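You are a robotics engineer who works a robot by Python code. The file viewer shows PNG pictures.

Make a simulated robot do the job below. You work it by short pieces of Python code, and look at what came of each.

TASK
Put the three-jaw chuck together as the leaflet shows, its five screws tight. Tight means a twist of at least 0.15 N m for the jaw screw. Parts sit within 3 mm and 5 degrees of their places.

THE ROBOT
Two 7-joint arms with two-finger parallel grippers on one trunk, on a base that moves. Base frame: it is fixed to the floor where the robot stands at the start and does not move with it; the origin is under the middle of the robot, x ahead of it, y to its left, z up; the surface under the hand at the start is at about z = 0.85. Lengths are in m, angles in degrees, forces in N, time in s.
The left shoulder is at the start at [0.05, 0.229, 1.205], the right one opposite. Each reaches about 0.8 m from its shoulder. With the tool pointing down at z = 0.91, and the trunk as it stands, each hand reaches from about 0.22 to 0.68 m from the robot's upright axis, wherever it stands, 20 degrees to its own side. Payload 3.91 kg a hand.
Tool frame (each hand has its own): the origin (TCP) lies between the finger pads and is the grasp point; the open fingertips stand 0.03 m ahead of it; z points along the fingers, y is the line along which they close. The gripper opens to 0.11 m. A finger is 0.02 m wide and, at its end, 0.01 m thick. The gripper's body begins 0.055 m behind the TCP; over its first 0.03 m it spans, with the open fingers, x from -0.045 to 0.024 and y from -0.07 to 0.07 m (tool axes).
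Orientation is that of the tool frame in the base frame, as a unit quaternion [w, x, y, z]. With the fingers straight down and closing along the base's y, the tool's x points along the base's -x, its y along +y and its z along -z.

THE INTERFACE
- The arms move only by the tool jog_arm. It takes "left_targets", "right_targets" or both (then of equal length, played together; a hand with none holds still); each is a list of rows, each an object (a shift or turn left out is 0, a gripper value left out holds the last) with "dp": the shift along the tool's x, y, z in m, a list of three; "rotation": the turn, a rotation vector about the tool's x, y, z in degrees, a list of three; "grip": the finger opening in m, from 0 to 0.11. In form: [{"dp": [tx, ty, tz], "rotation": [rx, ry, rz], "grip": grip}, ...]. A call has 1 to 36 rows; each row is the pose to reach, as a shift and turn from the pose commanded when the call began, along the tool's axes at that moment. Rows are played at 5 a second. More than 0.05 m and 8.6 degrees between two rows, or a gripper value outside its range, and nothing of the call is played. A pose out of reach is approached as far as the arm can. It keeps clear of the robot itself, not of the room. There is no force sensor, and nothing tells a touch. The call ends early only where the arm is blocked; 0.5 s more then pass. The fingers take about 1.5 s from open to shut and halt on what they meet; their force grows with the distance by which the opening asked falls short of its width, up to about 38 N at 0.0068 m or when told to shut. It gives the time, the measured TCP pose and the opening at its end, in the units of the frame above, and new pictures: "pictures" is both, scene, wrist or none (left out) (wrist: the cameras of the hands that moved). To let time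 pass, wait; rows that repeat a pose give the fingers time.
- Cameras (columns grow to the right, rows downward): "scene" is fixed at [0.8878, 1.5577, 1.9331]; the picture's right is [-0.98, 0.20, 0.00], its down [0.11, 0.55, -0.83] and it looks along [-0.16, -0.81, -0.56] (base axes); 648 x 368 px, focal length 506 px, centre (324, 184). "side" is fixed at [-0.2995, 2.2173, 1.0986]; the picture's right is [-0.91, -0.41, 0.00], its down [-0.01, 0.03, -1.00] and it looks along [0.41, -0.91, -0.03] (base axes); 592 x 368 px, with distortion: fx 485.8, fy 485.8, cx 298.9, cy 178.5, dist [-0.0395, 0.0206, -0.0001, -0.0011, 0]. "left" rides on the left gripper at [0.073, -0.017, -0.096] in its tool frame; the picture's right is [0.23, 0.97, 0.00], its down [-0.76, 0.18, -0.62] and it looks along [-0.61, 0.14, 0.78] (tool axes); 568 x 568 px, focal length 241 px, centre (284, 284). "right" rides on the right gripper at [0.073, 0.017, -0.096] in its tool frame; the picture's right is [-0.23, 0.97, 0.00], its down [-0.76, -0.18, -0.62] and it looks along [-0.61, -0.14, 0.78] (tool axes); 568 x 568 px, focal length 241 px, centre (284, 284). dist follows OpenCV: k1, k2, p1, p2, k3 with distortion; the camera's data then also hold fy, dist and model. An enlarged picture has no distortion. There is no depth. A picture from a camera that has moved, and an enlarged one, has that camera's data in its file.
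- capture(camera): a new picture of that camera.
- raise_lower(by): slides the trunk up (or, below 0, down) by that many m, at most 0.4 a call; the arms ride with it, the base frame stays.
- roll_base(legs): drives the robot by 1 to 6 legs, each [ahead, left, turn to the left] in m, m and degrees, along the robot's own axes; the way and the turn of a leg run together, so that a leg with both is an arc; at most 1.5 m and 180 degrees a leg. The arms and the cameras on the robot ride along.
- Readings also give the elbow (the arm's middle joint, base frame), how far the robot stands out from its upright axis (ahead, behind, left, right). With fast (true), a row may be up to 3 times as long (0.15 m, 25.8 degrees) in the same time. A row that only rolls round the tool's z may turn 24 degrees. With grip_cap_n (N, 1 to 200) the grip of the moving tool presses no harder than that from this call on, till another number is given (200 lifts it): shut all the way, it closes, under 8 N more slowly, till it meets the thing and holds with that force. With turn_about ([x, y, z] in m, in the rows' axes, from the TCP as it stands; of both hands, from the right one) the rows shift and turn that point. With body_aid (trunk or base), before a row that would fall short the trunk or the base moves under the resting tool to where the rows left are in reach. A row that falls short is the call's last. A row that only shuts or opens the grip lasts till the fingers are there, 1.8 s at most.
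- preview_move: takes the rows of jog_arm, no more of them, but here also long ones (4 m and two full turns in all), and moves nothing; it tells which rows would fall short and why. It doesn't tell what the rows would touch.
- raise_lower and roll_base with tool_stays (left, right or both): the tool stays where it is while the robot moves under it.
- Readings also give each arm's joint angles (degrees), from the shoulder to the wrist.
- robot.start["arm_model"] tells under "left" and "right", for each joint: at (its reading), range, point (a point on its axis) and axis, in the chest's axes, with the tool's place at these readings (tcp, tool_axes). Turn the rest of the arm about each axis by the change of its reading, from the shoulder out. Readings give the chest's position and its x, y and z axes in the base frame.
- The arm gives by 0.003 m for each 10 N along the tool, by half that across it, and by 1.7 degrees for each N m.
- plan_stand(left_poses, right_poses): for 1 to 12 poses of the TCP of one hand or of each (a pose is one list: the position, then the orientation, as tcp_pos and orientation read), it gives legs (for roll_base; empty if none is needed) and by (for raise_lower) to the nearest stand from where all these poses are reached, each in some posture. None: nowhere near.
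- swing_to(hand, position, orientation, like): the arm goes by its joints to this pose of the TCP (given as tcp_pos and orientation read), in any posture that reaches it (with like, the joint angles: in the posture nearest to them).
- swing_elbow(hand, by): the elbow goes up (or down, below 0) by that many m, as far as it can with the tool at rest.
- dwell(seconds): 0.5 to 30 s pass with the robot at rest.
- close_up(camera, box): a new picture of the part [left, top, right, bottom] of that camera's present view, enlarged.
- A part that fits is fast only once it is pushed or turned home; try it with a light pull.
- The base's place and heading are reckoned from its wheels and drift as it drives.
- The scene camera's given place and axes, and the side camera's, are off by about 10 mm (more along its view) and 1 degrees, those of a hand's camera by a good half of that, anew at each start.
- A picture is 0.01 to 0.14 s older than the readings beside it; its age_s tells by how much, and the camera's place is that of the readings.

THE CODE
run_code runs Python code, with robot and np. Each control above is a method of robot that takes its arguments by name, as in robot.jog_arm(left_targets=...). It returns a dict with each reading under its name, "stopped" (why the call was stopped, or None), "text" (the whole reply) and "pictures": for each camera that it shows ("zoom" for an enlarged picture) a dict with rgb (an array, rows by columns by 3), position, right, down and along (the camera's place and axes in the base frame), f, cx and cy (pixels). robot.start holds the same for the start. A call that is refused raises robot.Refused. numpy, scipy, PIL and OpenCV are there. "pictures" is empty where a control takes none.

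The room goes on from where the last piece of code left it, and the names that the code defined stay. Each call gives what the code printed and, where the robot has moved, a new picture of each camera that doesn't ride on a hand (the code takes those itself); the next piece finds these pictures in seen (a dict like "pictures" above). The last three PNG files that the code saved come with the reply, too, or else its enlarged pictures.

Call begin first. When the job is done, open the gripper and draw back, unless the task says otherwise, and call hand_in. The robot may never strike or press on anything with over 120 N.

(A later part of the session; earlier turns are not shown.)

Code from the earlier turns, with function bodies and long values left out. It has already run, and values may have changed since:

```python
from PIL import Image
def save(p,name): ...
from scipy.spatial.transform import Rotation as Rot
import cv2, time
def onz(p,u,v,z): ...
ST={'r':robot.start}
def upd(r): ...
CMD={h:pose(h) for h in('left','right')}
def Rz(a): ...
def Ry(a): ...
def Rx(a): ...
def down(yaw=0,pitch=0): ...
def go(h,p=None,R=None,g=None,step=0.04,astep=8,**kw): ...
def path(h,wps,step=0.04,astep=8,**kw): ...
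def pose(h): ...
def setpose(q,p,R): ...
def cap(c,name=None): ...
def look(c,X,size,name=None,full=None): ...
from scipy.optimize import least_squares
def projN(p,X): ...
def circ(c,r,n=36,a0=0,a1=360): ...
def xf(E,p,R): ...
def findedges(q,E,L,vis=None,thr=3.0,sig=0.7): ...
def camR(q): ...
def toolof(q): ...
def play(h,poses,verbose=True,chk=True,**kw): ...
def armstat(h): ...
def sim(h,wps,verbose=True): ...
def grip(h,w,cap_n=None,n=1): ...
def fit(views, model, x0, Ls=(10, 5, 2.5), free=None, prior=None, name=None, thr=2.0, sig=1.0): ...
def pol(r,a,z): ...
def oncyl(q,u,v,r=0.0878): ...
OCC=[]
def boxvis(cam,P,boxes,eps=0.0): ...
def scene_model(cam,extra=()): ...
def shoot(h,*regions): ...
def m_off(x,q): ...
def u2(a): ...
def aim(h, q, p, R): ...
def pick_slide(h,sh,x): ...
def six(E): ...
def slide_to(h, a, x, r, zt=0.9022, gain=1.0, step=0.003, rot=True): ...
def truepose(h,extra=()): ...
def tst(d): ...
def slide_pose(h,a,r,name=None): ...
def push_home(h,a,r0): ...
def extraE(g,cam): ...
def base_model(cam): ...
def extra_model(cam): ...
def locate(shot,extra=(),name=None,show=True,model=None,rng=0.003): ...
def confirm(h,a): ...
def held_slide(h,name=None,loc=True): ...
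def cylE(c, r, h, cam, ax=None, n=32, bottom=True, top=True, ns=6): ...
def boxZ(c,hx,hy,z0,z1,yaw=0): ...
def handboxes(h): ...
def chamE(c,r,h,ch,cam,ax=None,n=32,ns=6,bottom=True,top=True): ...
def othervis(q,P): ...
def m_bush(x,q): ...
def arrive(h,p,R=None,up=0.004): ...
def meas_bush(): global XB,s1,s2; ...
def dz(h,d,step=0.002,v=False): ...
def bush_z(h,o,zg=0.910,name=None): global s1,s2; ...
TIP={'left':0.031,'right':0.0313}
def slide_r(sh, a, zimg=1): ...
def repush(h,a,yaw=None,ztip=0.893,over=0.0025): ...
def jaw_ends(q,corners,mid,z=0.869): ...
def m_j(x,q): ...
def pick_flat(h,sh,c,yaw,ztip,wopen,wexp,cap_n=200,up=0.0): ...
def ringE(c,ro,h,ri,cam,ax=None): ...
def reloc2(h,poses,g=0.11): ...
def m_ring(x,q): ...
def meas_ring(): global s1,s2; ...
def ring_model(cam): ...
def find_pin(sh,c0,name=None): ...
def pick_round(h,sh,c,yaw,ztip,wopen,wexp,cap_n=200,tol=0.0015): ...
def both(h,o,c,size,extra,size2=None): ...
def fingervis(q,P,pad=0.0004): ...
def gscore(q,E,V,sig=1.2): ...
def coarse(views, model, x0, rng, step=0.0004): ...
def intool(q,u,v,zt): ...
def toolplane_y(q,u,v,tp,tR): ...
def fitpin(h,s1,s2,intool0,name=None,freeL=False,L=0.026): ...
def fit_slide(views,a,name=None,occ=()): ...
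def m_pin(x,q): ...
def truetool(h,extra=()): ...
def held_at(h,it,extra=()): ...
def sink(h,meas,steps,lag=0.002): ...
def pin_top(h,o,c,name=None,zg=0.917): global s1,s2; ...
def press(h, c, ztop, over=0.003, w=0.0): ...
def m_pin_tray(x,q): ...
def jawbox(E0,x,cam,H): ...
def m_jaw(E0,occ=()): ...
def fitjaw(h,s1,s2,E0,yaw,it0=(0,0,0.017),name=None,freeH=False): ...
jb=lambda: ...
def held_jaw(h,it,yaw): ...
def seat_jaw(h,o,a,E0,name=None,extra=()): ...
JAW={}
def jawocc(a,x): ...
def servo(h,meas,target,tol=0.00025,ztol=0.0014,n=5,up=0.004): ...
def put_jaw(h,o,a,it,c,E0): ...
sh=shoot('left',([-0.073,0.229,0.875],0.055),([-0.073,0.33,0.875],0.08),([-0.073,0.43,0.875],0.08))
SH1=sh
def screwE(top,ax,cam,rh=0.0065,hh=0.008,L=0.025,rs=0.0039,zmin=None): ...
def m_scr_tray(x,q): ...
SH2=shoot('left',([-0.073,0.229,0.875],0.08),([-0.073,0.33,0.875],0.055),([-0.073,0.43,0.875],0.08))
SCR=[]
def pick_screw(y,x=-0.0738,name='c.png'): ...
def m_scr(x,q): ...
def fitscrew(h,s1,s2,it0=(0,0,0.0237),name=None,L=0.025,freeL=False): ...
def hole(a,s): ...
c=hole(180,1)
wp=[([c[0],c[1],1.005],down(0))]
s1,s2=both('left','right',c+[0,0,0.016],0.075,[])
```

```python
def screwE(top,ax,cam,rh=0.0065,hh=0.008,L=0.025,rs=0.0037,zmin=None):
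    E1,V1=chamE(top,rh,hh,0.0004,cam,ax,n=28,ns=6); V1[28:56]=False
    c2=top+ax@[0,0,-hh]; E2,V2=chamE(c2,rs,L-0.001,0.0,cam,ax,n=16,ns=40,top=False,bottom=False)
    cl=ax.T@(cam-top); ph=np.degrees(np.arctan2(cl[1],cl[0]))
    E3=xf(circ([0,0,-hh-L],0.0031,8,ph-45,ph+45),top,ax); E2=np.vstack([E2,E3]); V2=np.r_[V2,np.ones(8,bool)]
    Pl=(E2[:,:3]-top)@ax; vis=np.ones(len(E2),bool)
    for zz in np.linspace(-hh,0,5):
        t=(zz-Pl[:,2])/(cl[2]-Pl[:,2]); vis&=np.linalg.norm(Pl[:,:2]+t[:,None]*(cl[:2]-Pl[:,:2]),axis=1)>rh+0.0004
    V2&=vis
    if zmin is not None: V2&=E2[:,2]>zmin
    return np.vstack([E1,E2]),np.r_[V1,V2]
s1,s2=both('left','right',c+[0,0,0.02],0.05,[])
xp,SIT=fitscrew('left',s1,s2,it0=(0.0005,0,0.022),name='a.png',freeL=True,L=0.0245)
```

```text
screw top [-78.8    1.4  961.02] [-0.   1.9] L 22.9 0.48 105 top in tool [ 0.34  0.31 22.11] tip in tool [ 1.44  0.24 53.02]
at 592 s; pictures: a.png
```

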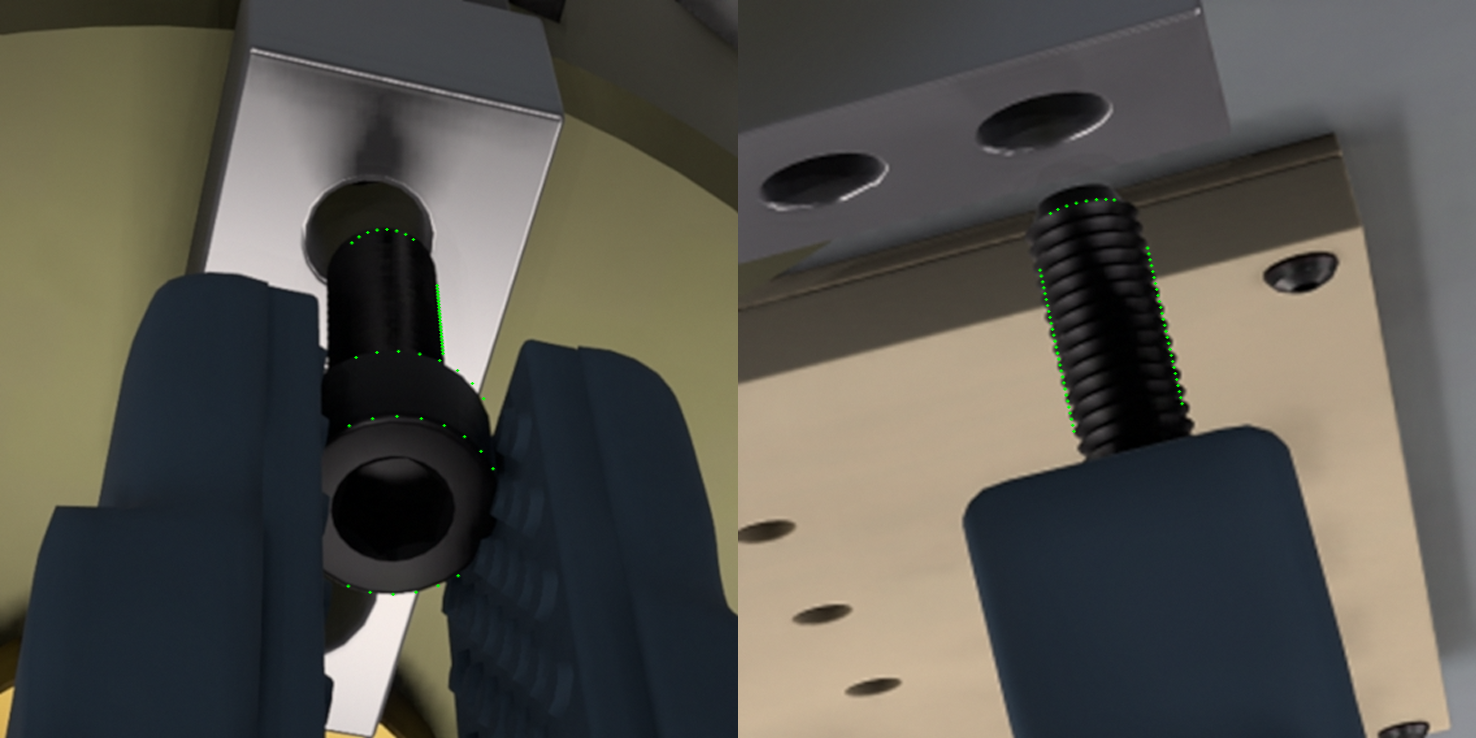

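```python
SIT=np.array([0.0011,0.0001,0.0543]); ms=held_at('left',SIT)
ok=servo('left',ms,[c[0],c[1],c[2]+0.003],tol=0.0006,n=8); print(ok)
if ok: ok=sink('left',ms,[0.005,0.005,0.005,0.005,0.002,0.002,0.002],lag=0.0015); print(ok)
s1,s2=both('left','right',c+[0,0,0.008],0.06,[]); Image.fromarray(np.hstack([s1[1]['rgb'],s2[1]['rgb']])).save('a.png')
```

```text
off mm [-0.75  0.65  3.23]
   off mm [-0.37  0.41  0.28]
True
   at [-78.42   0.73 921.11] lag 0.24
   at [-78.61   0.75 916.75] lag 0.88
   at [-78.56   0.73 911.73] lag 0.87
   at [-78.7    0.66 906.52] lag 0.65
   at [-78.66  -0.2  904.36] lag 0.49
   at [-79.06  -0.18 902.68] lag 0.82
   at [-79.08   0.07 902.46] lag 2.6
False
at 598 s; pictures: scene, side, a.png
```

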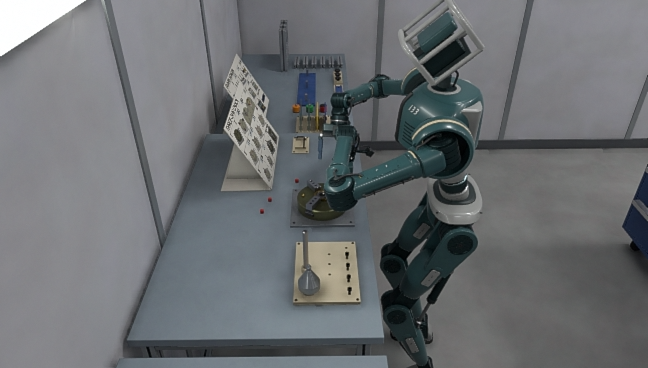

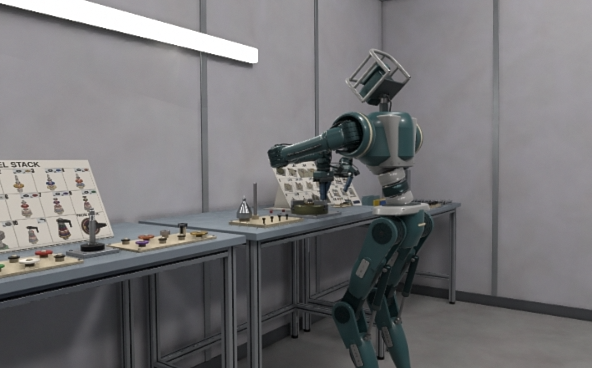

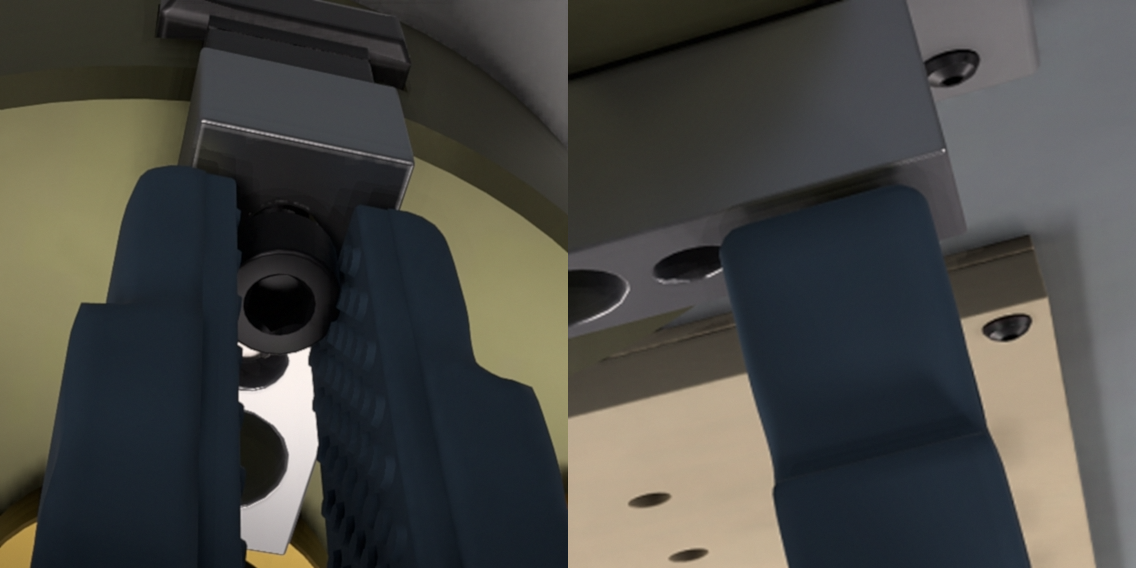

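```python
YAW={'left':0.0}
def spin(h,yaw,dzz=0.0,astep=8):
    y0=YAW[h]; n=int(np.ceil(abs(yaw-y0)/astep)); p=CMD[h][0].copy()
    rows=[(p+[0,0,dzz*(i+1)/n],down(y0+(yaw-y0)*(i+1)/n),None) for i in range(n)]
    k=int(160//astep)
    for i in range(0,n,k):
        play(h,rows[i:i+k],verbose=False,chk=True)
    YAW[h]=yaw
def m_head(x,q):
    E,V=chamE(x[:3],0.0065,0.008,0.0004,q['position'],Rx(x[3])@Ry(x[4]),n=40,ns=8); V[40:80]=False
    return E,V&othervis(q,E[:,:3])&boxvis(q['position'],E[:,:3],list(OCC)+[b for b in HEADS.values() if np.linalg.norm(b[0][:2]-x[:2])>0.01])
HEADS={}
def head_top(h,o,c,zg,name=None):
    s1,s2=both(h,o,np.array([c[0],c[1],zg-0.003]),0.045,list(HEADS.values()))
    x0=coarse([s1[1],s2[1]],m_head,np.r_[c[0],c[1],zg,0,0],(.0016,.0016,.0028))
    x,e,n=fit([s1[1],s2[1]],m_head,x0,Ls=(6,3),prior=np.array([.001,.001,.001,.5,.5]),name=name,sig=1.5)
    print('   head top',np.round(x[:3]*1000,2),np.round(x[3:],1),round(e,2),n); return x,(s1,s2)
dz('left',0.001)
spin('left',-70); print(ms(), ST['r']['left_joint angles'])
grip('left',0.022,None,2); dz('left',0.014,0.005); spin('left',0,astep=20)
x,ss=head_top('left','right',c,0.9345,'a.png')
```

```text
[-0.0786  0.0005  0.9023] [78.2, 23.1, -90.7, 118.3, -102.0, 90.1, -150.2]
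left grip 0.0216
   head top [-78.58   0.42 935.17] [ 0.5 -0.7] 0.44 84
at 604 s; pictures: scene, side, a.png
```

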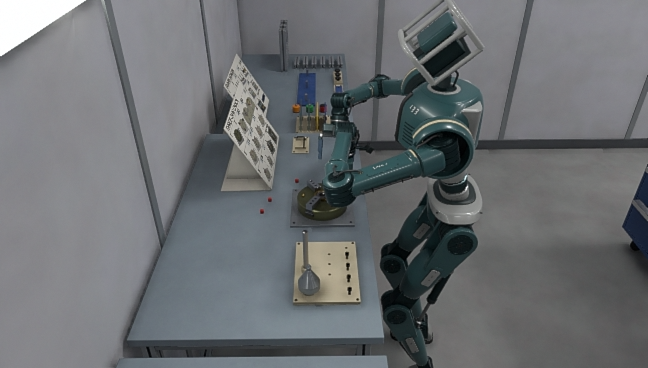

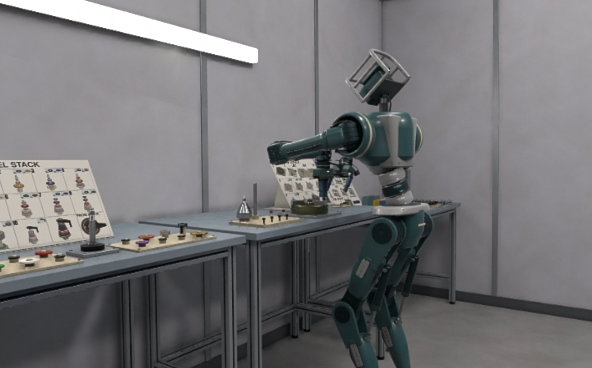

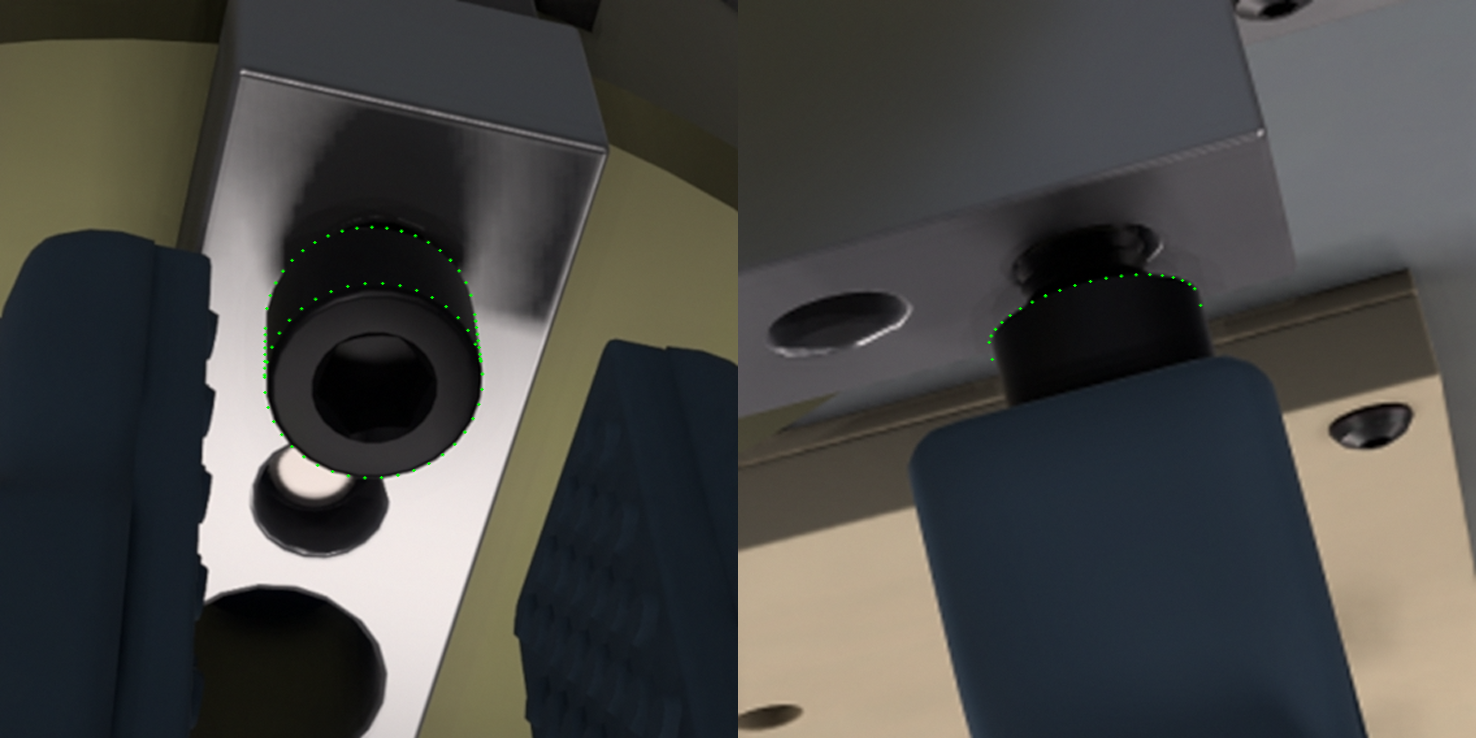

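```python
def tool_at(h): 
    def m(): return truetool(h,list(HEADS.values()))[0]
    return m
def stroke(h,a,x,y0,y1,cap_n=200,depth=0.0064,pre=0.0012,pitch=0.00125,look_end=None):
    top=x[:3].copy(); zt=max(top[2]-depth,0.9243)
    spin(h,y0,astep=20)
    tgt=np.array([top[0],top[1],zt+TIP[h]])
    go(h,CMD[h][0]+tgt+[0,0,0.004]-tool_at(h)(),None,step=0.004,verbose=False,chk=False)
    servo(h,tool_at(h),tgt,tol=0.0006,ztol=0.0008,n=5,up=0.003)
    w=grip(h,0,cap_n,3); t0=tool_at(h)()
    adv=pitch*(y0-y1)/360
    go(h,CMD[h][0]-0.0004*u2(a)-[0,0,pre],None,verbose=False,chk=False)
    spin(h,y1,-adv); t1=tool_at(h)(); print('   tool',np.round(t0*1000,2),'->',np.round(t1*1000,2),'grip',ST['r'][h+'_grip_width'],'j7',ST['r'][h+'_joint angles'][6])
    if look_end: look(h,top,0.04,look_end)
def leave(h,yaw=0,up=0.017):
    grip(h,0.022,None,2); dz(h,up,0.005); spin(h,yaw,astep=20)
stroke('left',180,x,240,-75)
leave('left'); x,ss=head_top('left','right',x,x[2]-0.001,'a.png')
```

```text
off mm [-0.07  0.21  4.51]
   off mm [-0.03  0.18  0.56]
left grip 0.0116
   tool [-78.59   0.6  959.73] -> [-78.58   0.12 958.61] grip 0.0117 j7 -153.7
left grip 0.0213
   head top [-78.29  -0.12 934.08] [-0.4 -0.7] 0.66 107
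at 623 s; pictures: scene, side, a.png
```

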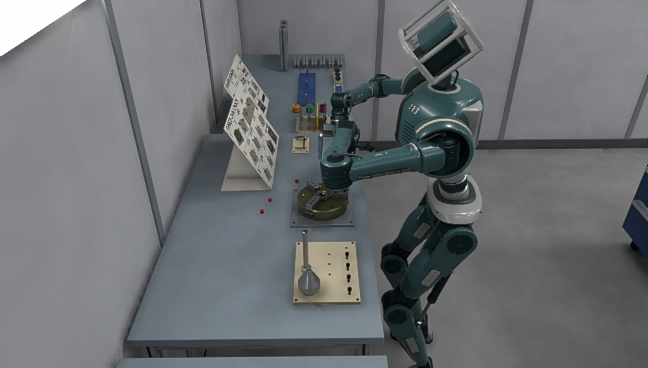

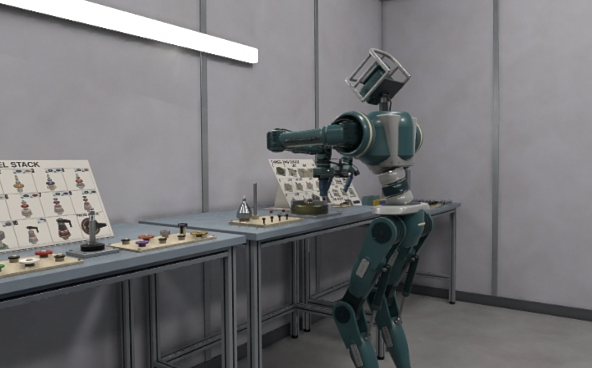

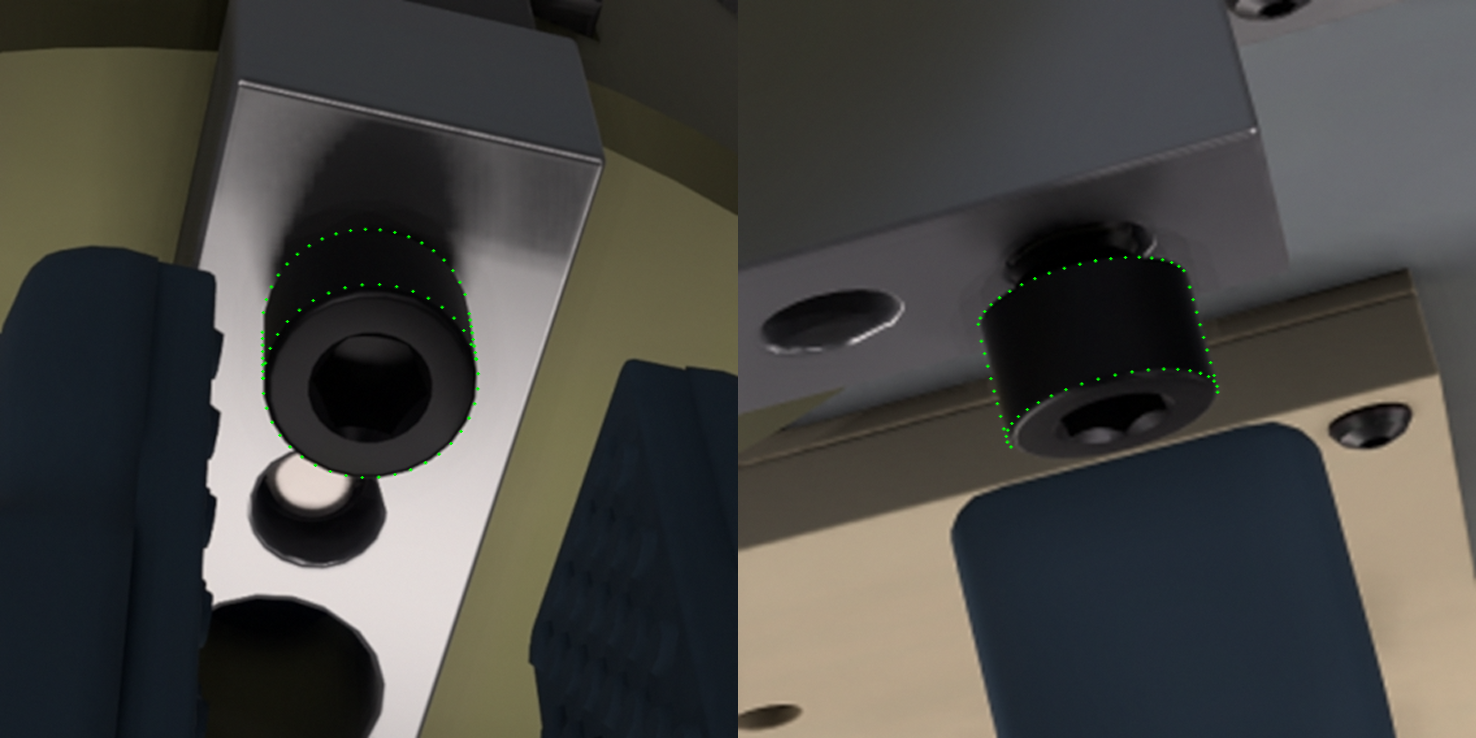

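```python
for k in range(2):
    stroke('left',180,x,240,-75)
    leave('left'); x,ss=head_top('left','right',x,x[2]-0.001,'ab'[k]+'.png')
print(ST['r']['left_joint angles'],armstat('left'))
```

```text
off mm [0.03 0.24 3.24]
   off mm [ 0.07 -0.71  1.53]
   off mm [-0.04  0.34 -0.1 ]
left grip 0.012
   tool [-78.25   0.23 958.04] -> [-78.57   0.03 957.08] grip 0.012 j7 -153.4
left grip 0.0219
   head top [-78.37  -0.06 932.96] [-0.5 -1. ] 0.64 104
   off mm [-0.72  0.79  4.04]
   off mm [ 0.72 -0.17  0.3 ]
   off mm [ 0.72 -0.11  0.25]
   off mm [-0.19  0.33  0.17]
left grip 0.0121
   tool [-78.55   0.17 957.17] -> [-78.65  -0.16 956.33] grip 0.0121 j7 -153.3
left grip 0.0218
   head top [-78.47  -0.23 931.96] [ 0.1 -0.3] 0.68 94
shoulder [-0.3392  0.2212  1.2116] elbow [-0.037   0.2926  1.2202] wrist [-0.0786  0.0008  1.1609] [(0.11, 'body', 'chuck'), (0.124, 'flange', 'chuck'), (0.15, 'cam', 'chuck'), (0.162, 'elbow', 'rod')] chest z 1.2116070648518147
[92.5, 21.6, -102.4, 118.8, -93.6, 78.9, -77.9] None
at 663 s; pictures: scene, side, a.png, b.png
```

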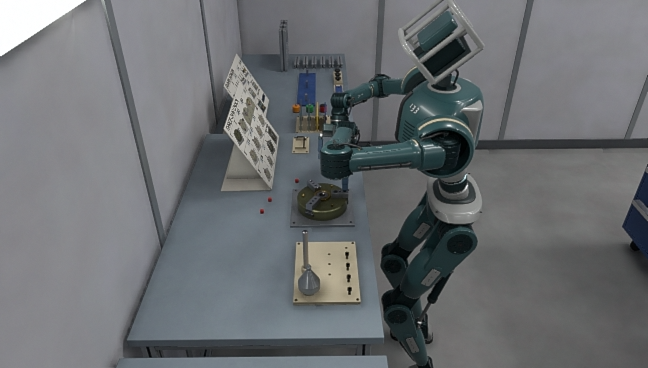

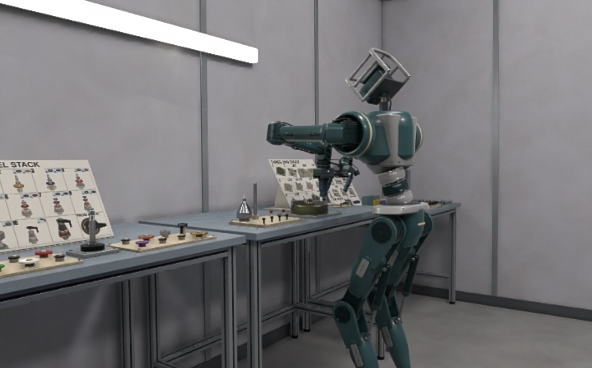

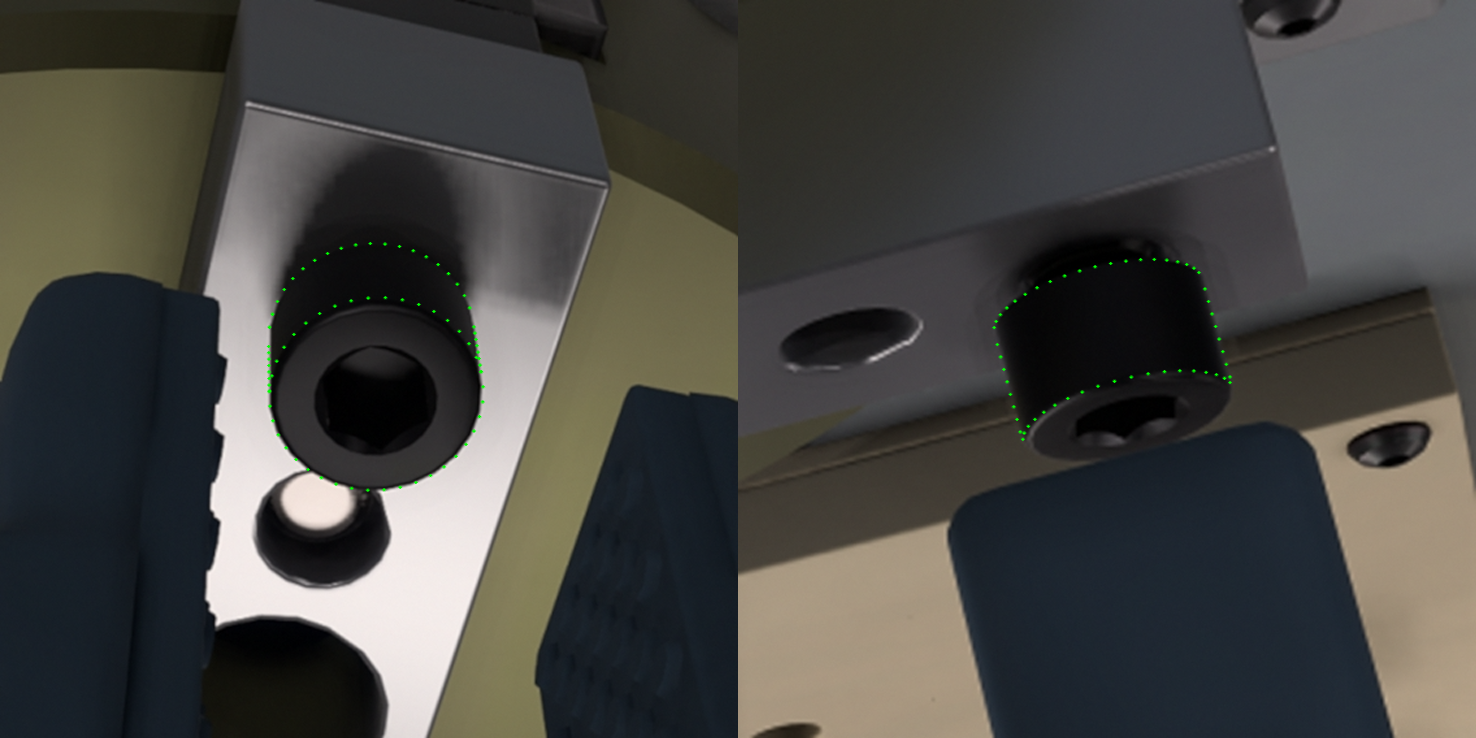

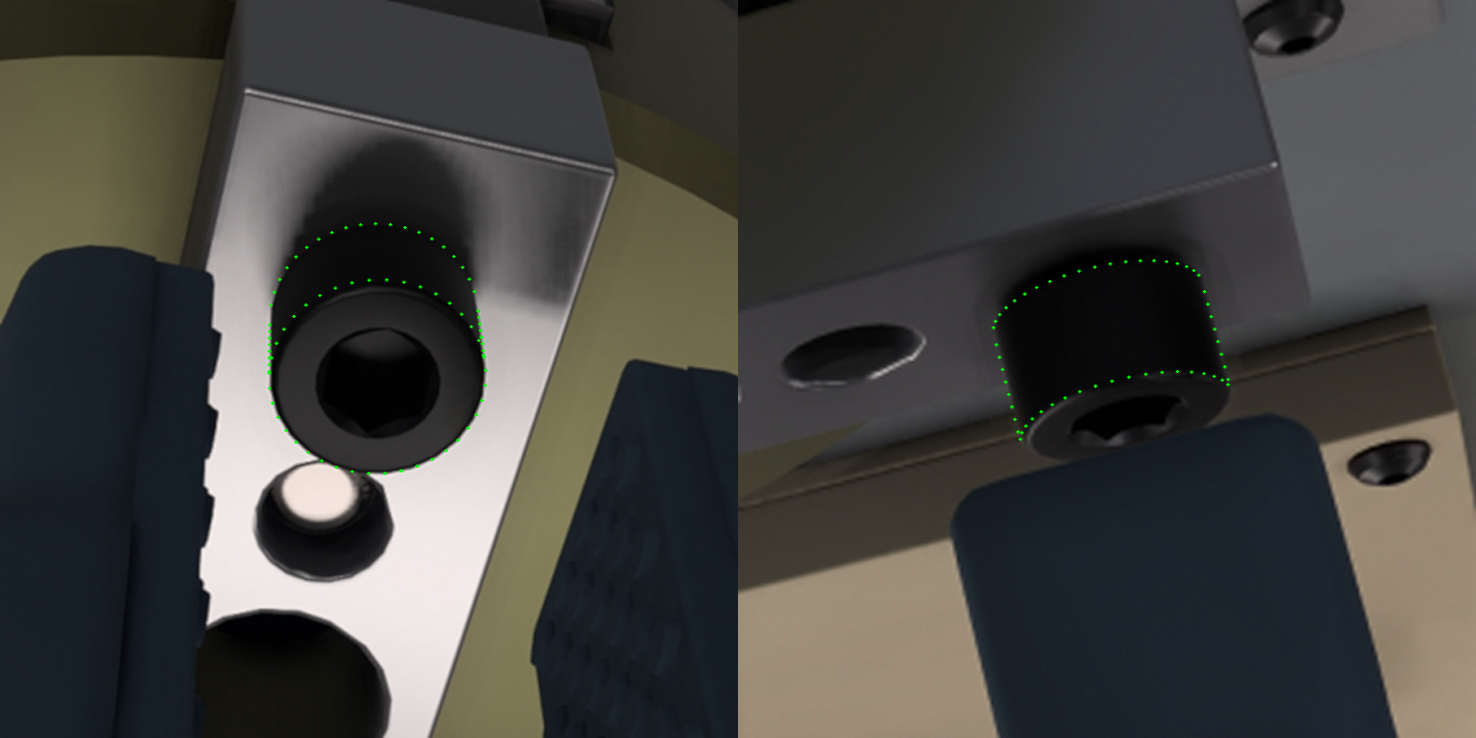

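```python
def headpic(h,top):
    # head's top face, rectified in the tool's axes (camera and fingers fixed to it)
    q0=cap(h); sh=shoot(h,(top,0.03),([top[0]*.6,top[1]*.6,0.902],0.2)); tp,tR=locate([sh[0],sh[2]],extra=list(HEADS.values())+handboxes('right' if h=='left' else 'left'),show=False)
    q=setpose(sh[1],sh[0]['position'],camR(sh[0]))
    def m(x,q):
        E=circ(x[:3],0.0036,36); return E,np.ones(36,bool)
    x0=coarse([q],m,top,(.0012,.0012,0),0.0002); x,e,n=fit([q],m,x0,Ls=(5,3),free=[0,1],thr=0.8,sig=2.0)
    s=np.linspace(-0.0075,0.0075,200); P=x[None,None,:3]+s[None,:,None]*tR[:,1]-s[:,None,None]*tR[:,0]
    U=(projN(q,P.reshape(-1,3))-.5).reshape(200,200,2).astype(np.float32); im=cv2.remap(q['rgb'],U[...,0],U[...,1],cv2.INTER_CUBIC)
    g=im.astype(np.float32).mean(2); yy,xx=np.meshgrid(s,s,indexing='ij'); r=np.hypot(xx,yy); th=np.arctan2(-yy,xx)
    mk=(r>0.0028)&(r<0.0035); z=(np.sqrt(g[mk])-np.sqrt(g[mk]).mean())@np.exp(6j*th[mk])/mk.sum()
    return (np.clip(im/90.,0,1)**0.6*255).astype(np.uint8),np.degrees(np.angle(z))/6,abs(z),tp,tR
def yaw_of(R): return np.degrees(np.arctan2(-R[1,0],-R[0,0]))
wrap=lambda a:(a+180)%360-180
def grab(h,a,x,y0,cap_n=200,depth=0.0064):
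    top=x[:3].copy(); zt=max(top[2]-depth,0.9243)
    spin(h,y0,astep=20)
    tgt=np.array([top[0],top[1],zt+TIP[h]])
    go(h,CMD[h][0]+tgt+[0,0,0.004]-tool_at(h)(),None,step=0.004,verbose=False,chk=False); dz(h,-0.004)
    servo(h,tool_at(h),tgt,tol=0.0006,ztol=0.0007,n=5,up=0.003)
    return grip(h,0,cap_n,3)
def turn_log(h,top,yaws,name,pitch=0.00125):
    ims=[]; top=top[:3].copy(); out=[]
    for y in yaws:
        d=pitch*(YAW[h]-y)/360 if top[2]>0.9306 else 0
        if y!=YAW[h]: spin(h,y,-d)
        top[2]-=d; im,ph,am,tp,tR=headpic(h,top); ims.append(im)
        lr=wrap(yaw_of(pose(h)[1])-y); lp=wrap(yaw_of(tR)-y); out.append((y,lr,lp,ph))
        print('   yaw %5.0f lag read %5.2f pic %5.2f  hex %5.1f (%.2f) tool %s grip %.4f'%(y,lr,lp,ph,am,np.round(tp*1000,1),ST['r'][h+'_grip_width']))
    while len(ims)%6: ims.append(ims[0]*0)
    Image.fromarray(np.vstack([np.hstack(ims[i:i+6]) for i in range(0,len(ims),6)])).save(name); return np.array(out)
grab('left',180,x,240); go('left',CMD['left'][0]-0.0004*u2(180),None,verbose=False,chk=False)
L1=turn_log('left',x,[240,210,180,150,120,90,60,30,0,-25,-50,-75],'a.png')
```

```text
off mm [-0.06 -0.53  1.6 ]
   off mm [-0.14  0.33  0.22]
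left grip 0.0113
   yaw   240 lag read -0.25 pic -0.30  hex   3.2 (0.26) tool [-78.2   0.3 956.1] grip 0.0113
   yaw   210 lag read  0.24 pic  0.29  hex   8.4 (0.30) tool [-77.9  -0.  956.2] grip 0.0113
   yaw   180 lag read -0.13 pic -0.13  hex  20.9 (0.16) tool [-77.8  -0.4 955.9] grip 0.0113
   yaw   150 lag read -0.24 pic  0.02  hex   7.3 (0.19) tool [-78.1  -0.9 955.8] grip 0.0113
   yaw   120 lag read  0.04 pic -0.06  hex   7.5 (0.08) tool [-78.7  -1.2 955.6] grip 0.0113
   yaw    90 lag read -0.21 pic -0.12  hex   8.4 (0.16) tool [-79.1  -1.4 955.5] grip 0.0113
   yaw    60 lag read -0.25 pic -0.22  hex   3.8 (0.15) tool [-79.5  -0.9 955.2] grip 0.0113
   yaw    30 lag read -0.12 pic  0.09  hex  -6.5 (0.09) tool [-79.8  -0.7 955.5] grip 0.0113
   yaw     0 lag read -0.13 pic  0.09  hex  10.1 (0.28) tool [-79.7  -0.2 955.3] grip 0.0113
   yaw   -25 lag read -0.02 pic  0.05  hex  19.8 (0.12) tool [-79.7  -0.2 955.2] grip 0.0113
   yaw   -50 lag read  0.06 pic  0.23  hex   4.0 (0.25) tool [-79.5   0.1 955.1] grip 0.0113
   yaw   -75 lag read -0.20 pic -0.10  hex  11.0 (0.13) tool [-79.3   0.1 955.2] grip 0.0113
at 684 s; pictures: scene, side, a.png
```

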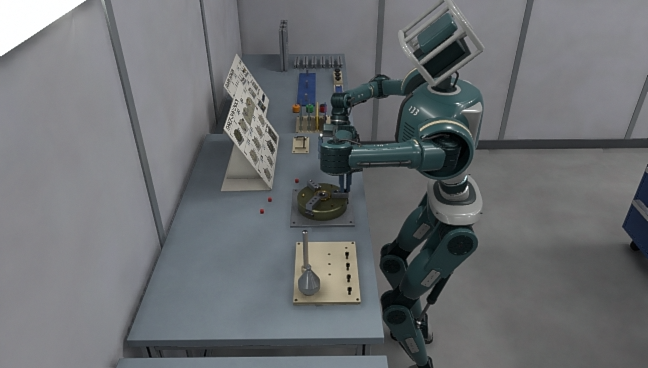

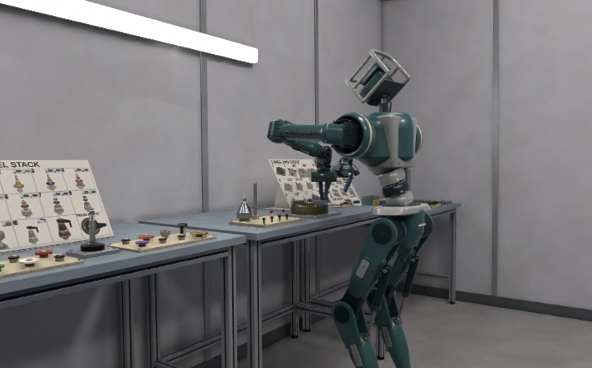

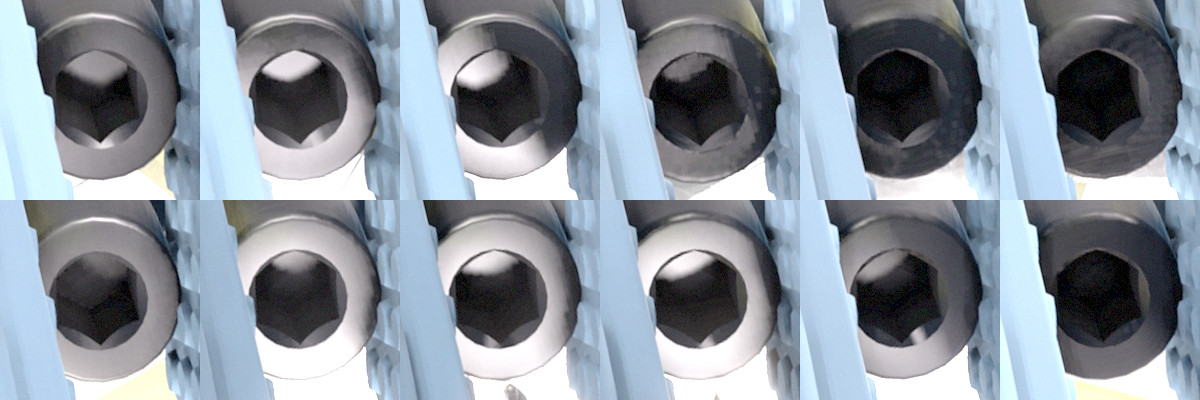

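```python
leave('left'); x,ss=head_top('left','right',x,x[2]-0.001,'b.png')
grab('left',180,x,180); go('left',CMD['left'][0]-0.0004*u2(180),None,verbose=False,chk=False)
L2=turn_log('left',x,list(range(180,14,-15)),'a.png')
```

```text
left grip 0.0224
   head top [-79.1   -0.33 930.84] [ 0.  -0.3] 0.53 118
   off mm [-0.75 -0.02 -0.49]
   off mm [ 0.24 -0.01  0.57]
left grip 0.0119
   yaw   180 lag read -0.13 pic -0.13  hex -28.7 (0.04) tool [-79.5  -0.3 955.5] grip 0.0119
   yaw   165 lag read  0.11 pic  0.13  hex  -4.2 (0.06) tool [-78.9  -0.1 955.5] grip 0.0119
   yaw   150 lag read -0.09 pic -0.01  hex   5.2 (0.09) tool [-78.9   0.1 955.4] grip 0.0119
   yaw   135 lag read -0.33 pic -0.12  hex  11.7 (0.16) tool [-78.8   0.2 955.3] grip 0.0119
   yaw   120 lag read -0.05 pic -0.02  hex  -8.9 (0.06) tool [-78.6   0.3 955.4] grip 0.0119
   yaw   105 lag read -0.28 pic -0.19  hex  -9.7 (0.07) tool [-78.5   0.3 955.2] grip 0.0119
   yaw    90 lag read  0.11 pic  0.20  hex  -8.8 (0.10) tool [-78.4   0.3 955.2] grip 0.0119
   yaw    75 lag read -0.17 pic -0.09  hex   0.8 (0.11) tool [-78.4  -0.2 955.1] grip 0.0114
   yaw    60 lag read  0.16 pic  0.15  hex   0.4 (0.11) tool [-78.7   0.2 955.1] grip 0.0114
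   yaw    45 lag read  0.06 pic  0.23  hex  11.5 (0.07) tool [-79.1   0.  955.2] grip 0.0115
   yaw    30 lag read  0.35 pic  0.39  hex  19.2 (0.06) tool [-79.5  -0.2 955.2] grip 0.0119
   yaw    15 lag read  0.25 pic  0.35  hex  11.5 (0.10) tool [-78.8   0.2 955. ] grip 0.0120
at 703 s; pictures: scene, side, b.png, a.png
```

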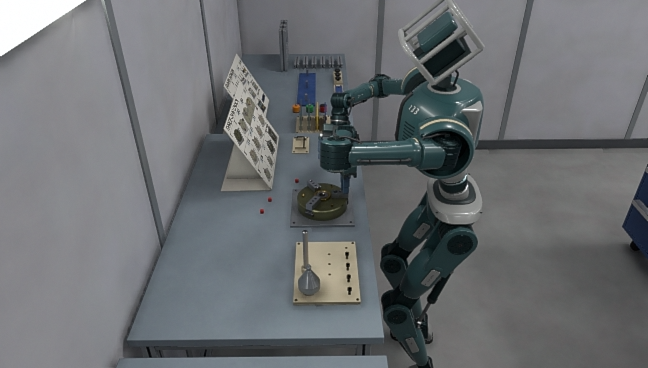

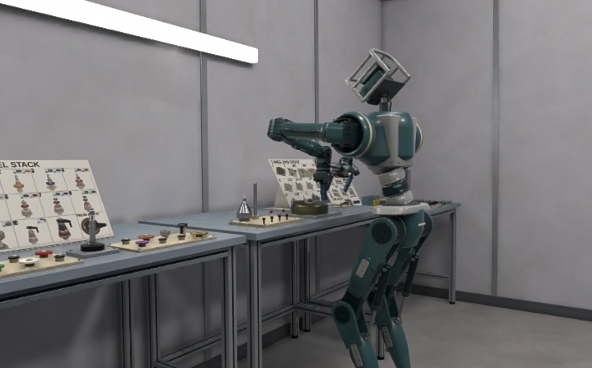

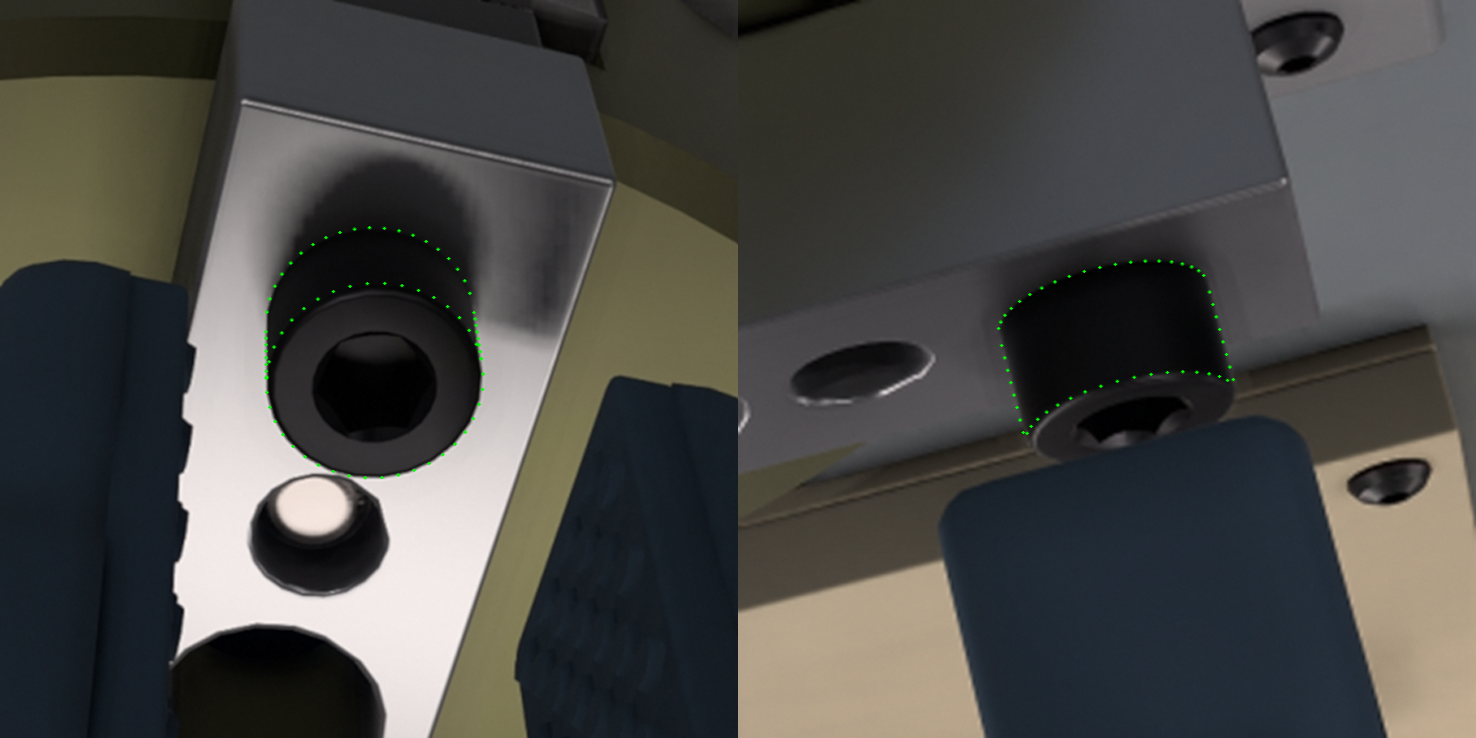

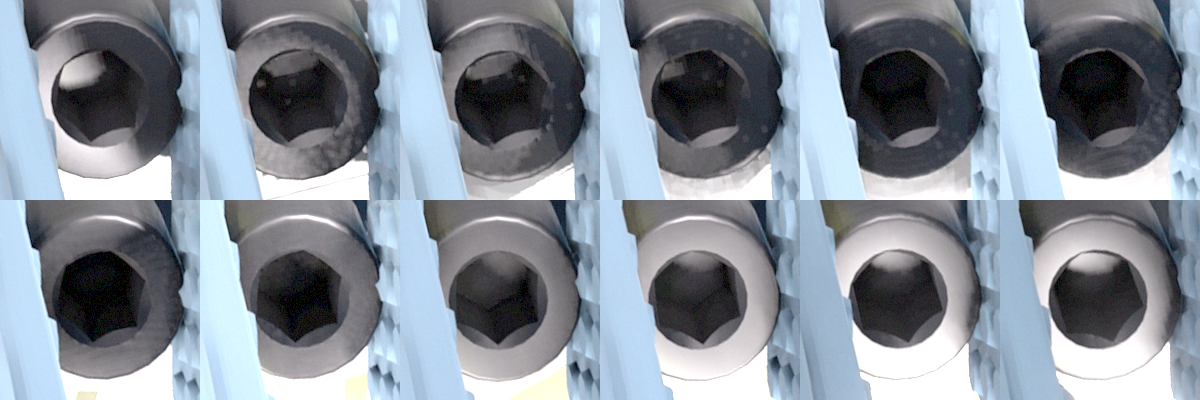

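```python
x[2]=0.9305
L3=turn_log('left',x,list(range(15,-70,-10)),'a.png')
print('free',np.r_[L1[1:,1],L2[1:6,1]].mean(),np.r_[L1[1:,2],L2[1:6,2]].mean(),'slip',L3[:,1].mean(),L3[:,2].mean())
grip('left',0.022,None,2); im,ph,am,tp,tR=headpic('left',x[:3]); print('released: lag',wrap(yaw_of(pose('left')[1])-YAW['left']),wrap(yaw_of(tR)-YAW['left']))
```

```text
yaw    15 lag read  0.25 pic  0.35  hex  12.0 (0.08) tool [-78.8   0.2 955. ] grip 0.0120
   yaw     5 lag read  0.16 pic  0.18  hex  10.3 (0.14) tool [-79.    0.2 954.9] grip 0.0121
   yaw    -5 lag read -0.09 pic -0.04  hex  19.7 (0.23) tool [-79.6   0.3 954.9] grip 0.0119
   yaw   -15 lag read -0.00 pic  0.06  hex  23.2 (0.19) tool [-79.2   0.3 954.8] grip 0.0115
   yaw   -25 lag read -0.13 pic -0.01  hex  26.0 (0.12) tool [-79.4   0.6 954.8] grip 0.0115
   yaw   -35 lag read  0.08 pic  0.18  hex  25.9 (0.03) tool [-79.    0.3 954.8] grip 0.0116
   yaw   -45 lag read  0.29 pic  0.33  hex   3.1 (0.13) tool [-79.1   0.3 954.8] grip 0.0117
   yaw   -55 lag read  0.06 pic  0.18  hex   9.1 (0.34) tool [-79.    0.4 954.8] grip 0.0121
   yaw   -65 lag read -0.12 pic  0.05  hex -29.7 (0.16) tool [-78.8  -0.1 954.9] grip 0.0122
free -0.09918320729024899 -0.0034677357506591733 slip 0.056430343732491416 0.1415989192743249
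left grip 0.0221
released: lag -0.116633550472244 -0.17032236356610042
at 710 s; pictures: scene, side, a.png
```

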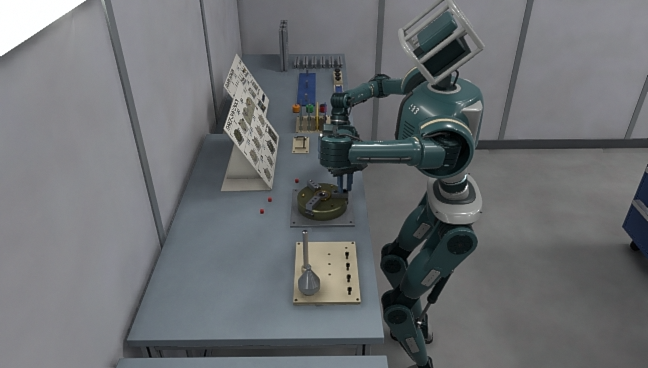

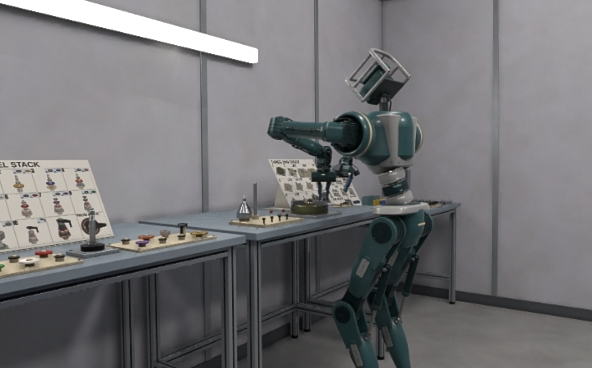

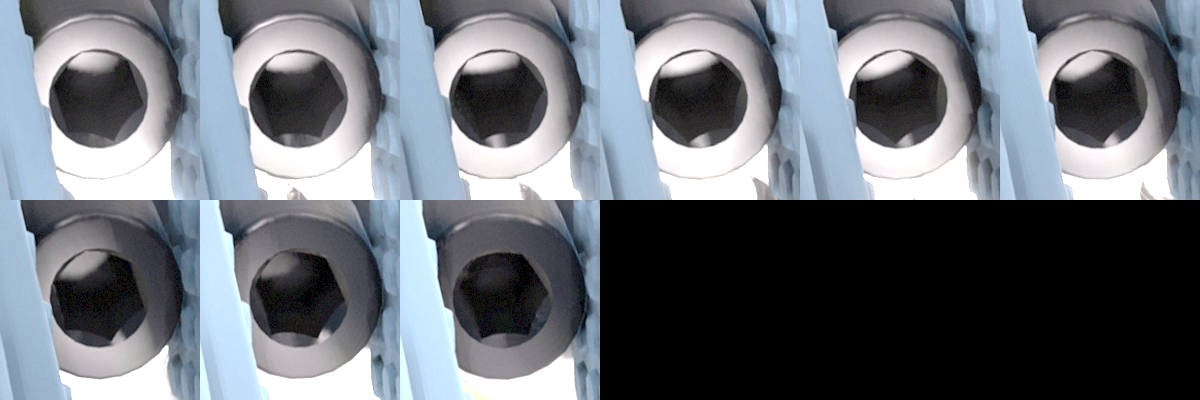

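```python
def snap(h,c):
    sh=shoot(h,([c[0]*.6,c[1]*.6,0.902],0.2)); return sh
def relpose(A,B,h):
    # pose of picture set B from its edges against those of A (A is located); no pull toward the readings
    E,V=scene_model(A[0]['position'],list(HEADS.values())+handboxes('right' if h=='left' else 'left')); E=E[V&fingervis(A[0],E[:,:3],0.003)]
    RA=[]
    for q in A:
        m,n,ok=findedges(q,E,1.5*max(1,q['f']/240.8)**.7,None,4,1.0); RA.append((((projN(q,E[:,:3])-m)*n).sum(1),ok))
    locate(B,extra=list(HEADS.values())+handboxes('right' if h=='left' else 'left'),show=False)
    p0=B[0]['position'].copy(); R0=camR(B[0]).copy(); tp=toolof(B[0])[0]
    def put(y):
        dR=Rot.from_rotvec(y[3:]).as_matrix()
        for q in B: setpose(q,tp+y[:3]+dR@(p0-tp),dR@R0)
    M=[findedges(q,E,1.5*max(1,q['f']/240.8)**.7,None,4,1.0) for q in B]
    def f(y):
        put(y); return np.concatenate([(((projN(q,E[:,:3])-m)*n).sum(1)-ra)[ok&oa] for q,(m,n,ok),(ra,oa) in zip(B,M,RA)])
    s=least_squares(f,np.zeros(6),loss='cauchy',f_scale=0.1,x_scale='jac'); put(s.x); return toolof(B[0]),np.median(abs(s.fun))
def steps(h,c,ds,astep=8):
    A=snap(h,c); tp,tR=locate(A,extra=handboxes('right'),show=False); y0=YAW[h]; a0=yaw_of(tR); r0=yaw_of(pose(h)[1]); j0=ST['r'][h+'_joint angles'][6]
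    for d in ds:
        if d=='open': grip(h,0.022,None,2)
        elif d=='shut': grip(h,0,None,3)
        elif d=='wait': upd(robot.dwell(seconds=2))
        else: spin(h,YAW[h]+d,astep=astep)
        (tp2,R2),e=relpose(A,snap(h,c),h)
        print('   %5s cmd %6.2f  pic %6.2f  read %6.2f  j7 %6.1f  shift %s res %.2f'%(d,YAW[h]-y0,wrap(yaw_of(R2)-a0),wrap(yaw_of(pose(h)[1])-r0),ST['r'][h+'_joint angles'][6]-j0,np.round((tp2-tp)*1000,2),e))
spin('left',24,astep=20); spin('left',20)
steps('left',x,[-1,-1,-1,-1,'shut',-1,-1,-1,-1,-1,-1,'wait','open'])
```

```text
-1 cmd  -1.00  pic  -0.82  read  -0.69  j7   -0.7  shift [-0.09 -0.04 -0.01] res 0.07
      -1 cmd  -2.00  pic  -1.92  read  -1.95  j7   -1.9  shift [-0.09 -0.02 -0.02] res 0.08
      -1 cmd  -3.00  pic  -2.92  read  -2.99  j7   -2.9  shift [-0.14  0.01 -0.01] res 0.09
      -1 cmd  -4.00  pic  -3.99  read  -4.02  j7   -3.9  shift [-0.08 -0.01 -0.03] res 0.09
left grip 0.0119
    shut cmd  -4.00  pic  -4.06  read  -4.02  j7   -3.9  shift [-0.22  0.07 -0.08] res 0.07
      -1 cmd  -5.00  pic  -4.85  read  -4.71  j7   -4.7  shift [-0.15  0.46 -0.05] res 0.08
      -1 cmd  -6.00  pic  -5.50  read  -5.28  j7   -5.5  shift [-0.16  0.49 -0.01] res 0.08
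      -1 cmd  -7.00  pic  -6.64  read  -6.66  j7   -6.6  shift [-0.13  0.36 -0.07] res 0.06
      -1 cmd  -8.00  pic  -7.42  read  -7.46  j7   -7.4  shift [-0.13  0.38 -0.09] res 0.07
      -1 cmd  -9.00  pic  -8.59  read  -8.60  j7   -8.5  shift [-0.21  0.46 -0.01] res 0.09
      -1 cmd -10.00  pic  -9.31  read  -9.29  j7   -9.3  shift [-0.15  0.48 -0.09] res 0.07
    wait cmd -10.00  pic  -9.84  read  -9.75  j7   -9.7  shift [-0.18  0.49 -0.09] res 0.09
left grip 0.022
    open cmd -10.00  pic  -9.83  read  -9.75  j7   -9.7  shift [-0.22  0.5  -0.06] res 0.07
at 720 s; pictures: scene, side, 1958_zoom.png, 1961_zoom.png, 1964_zoom.png
```

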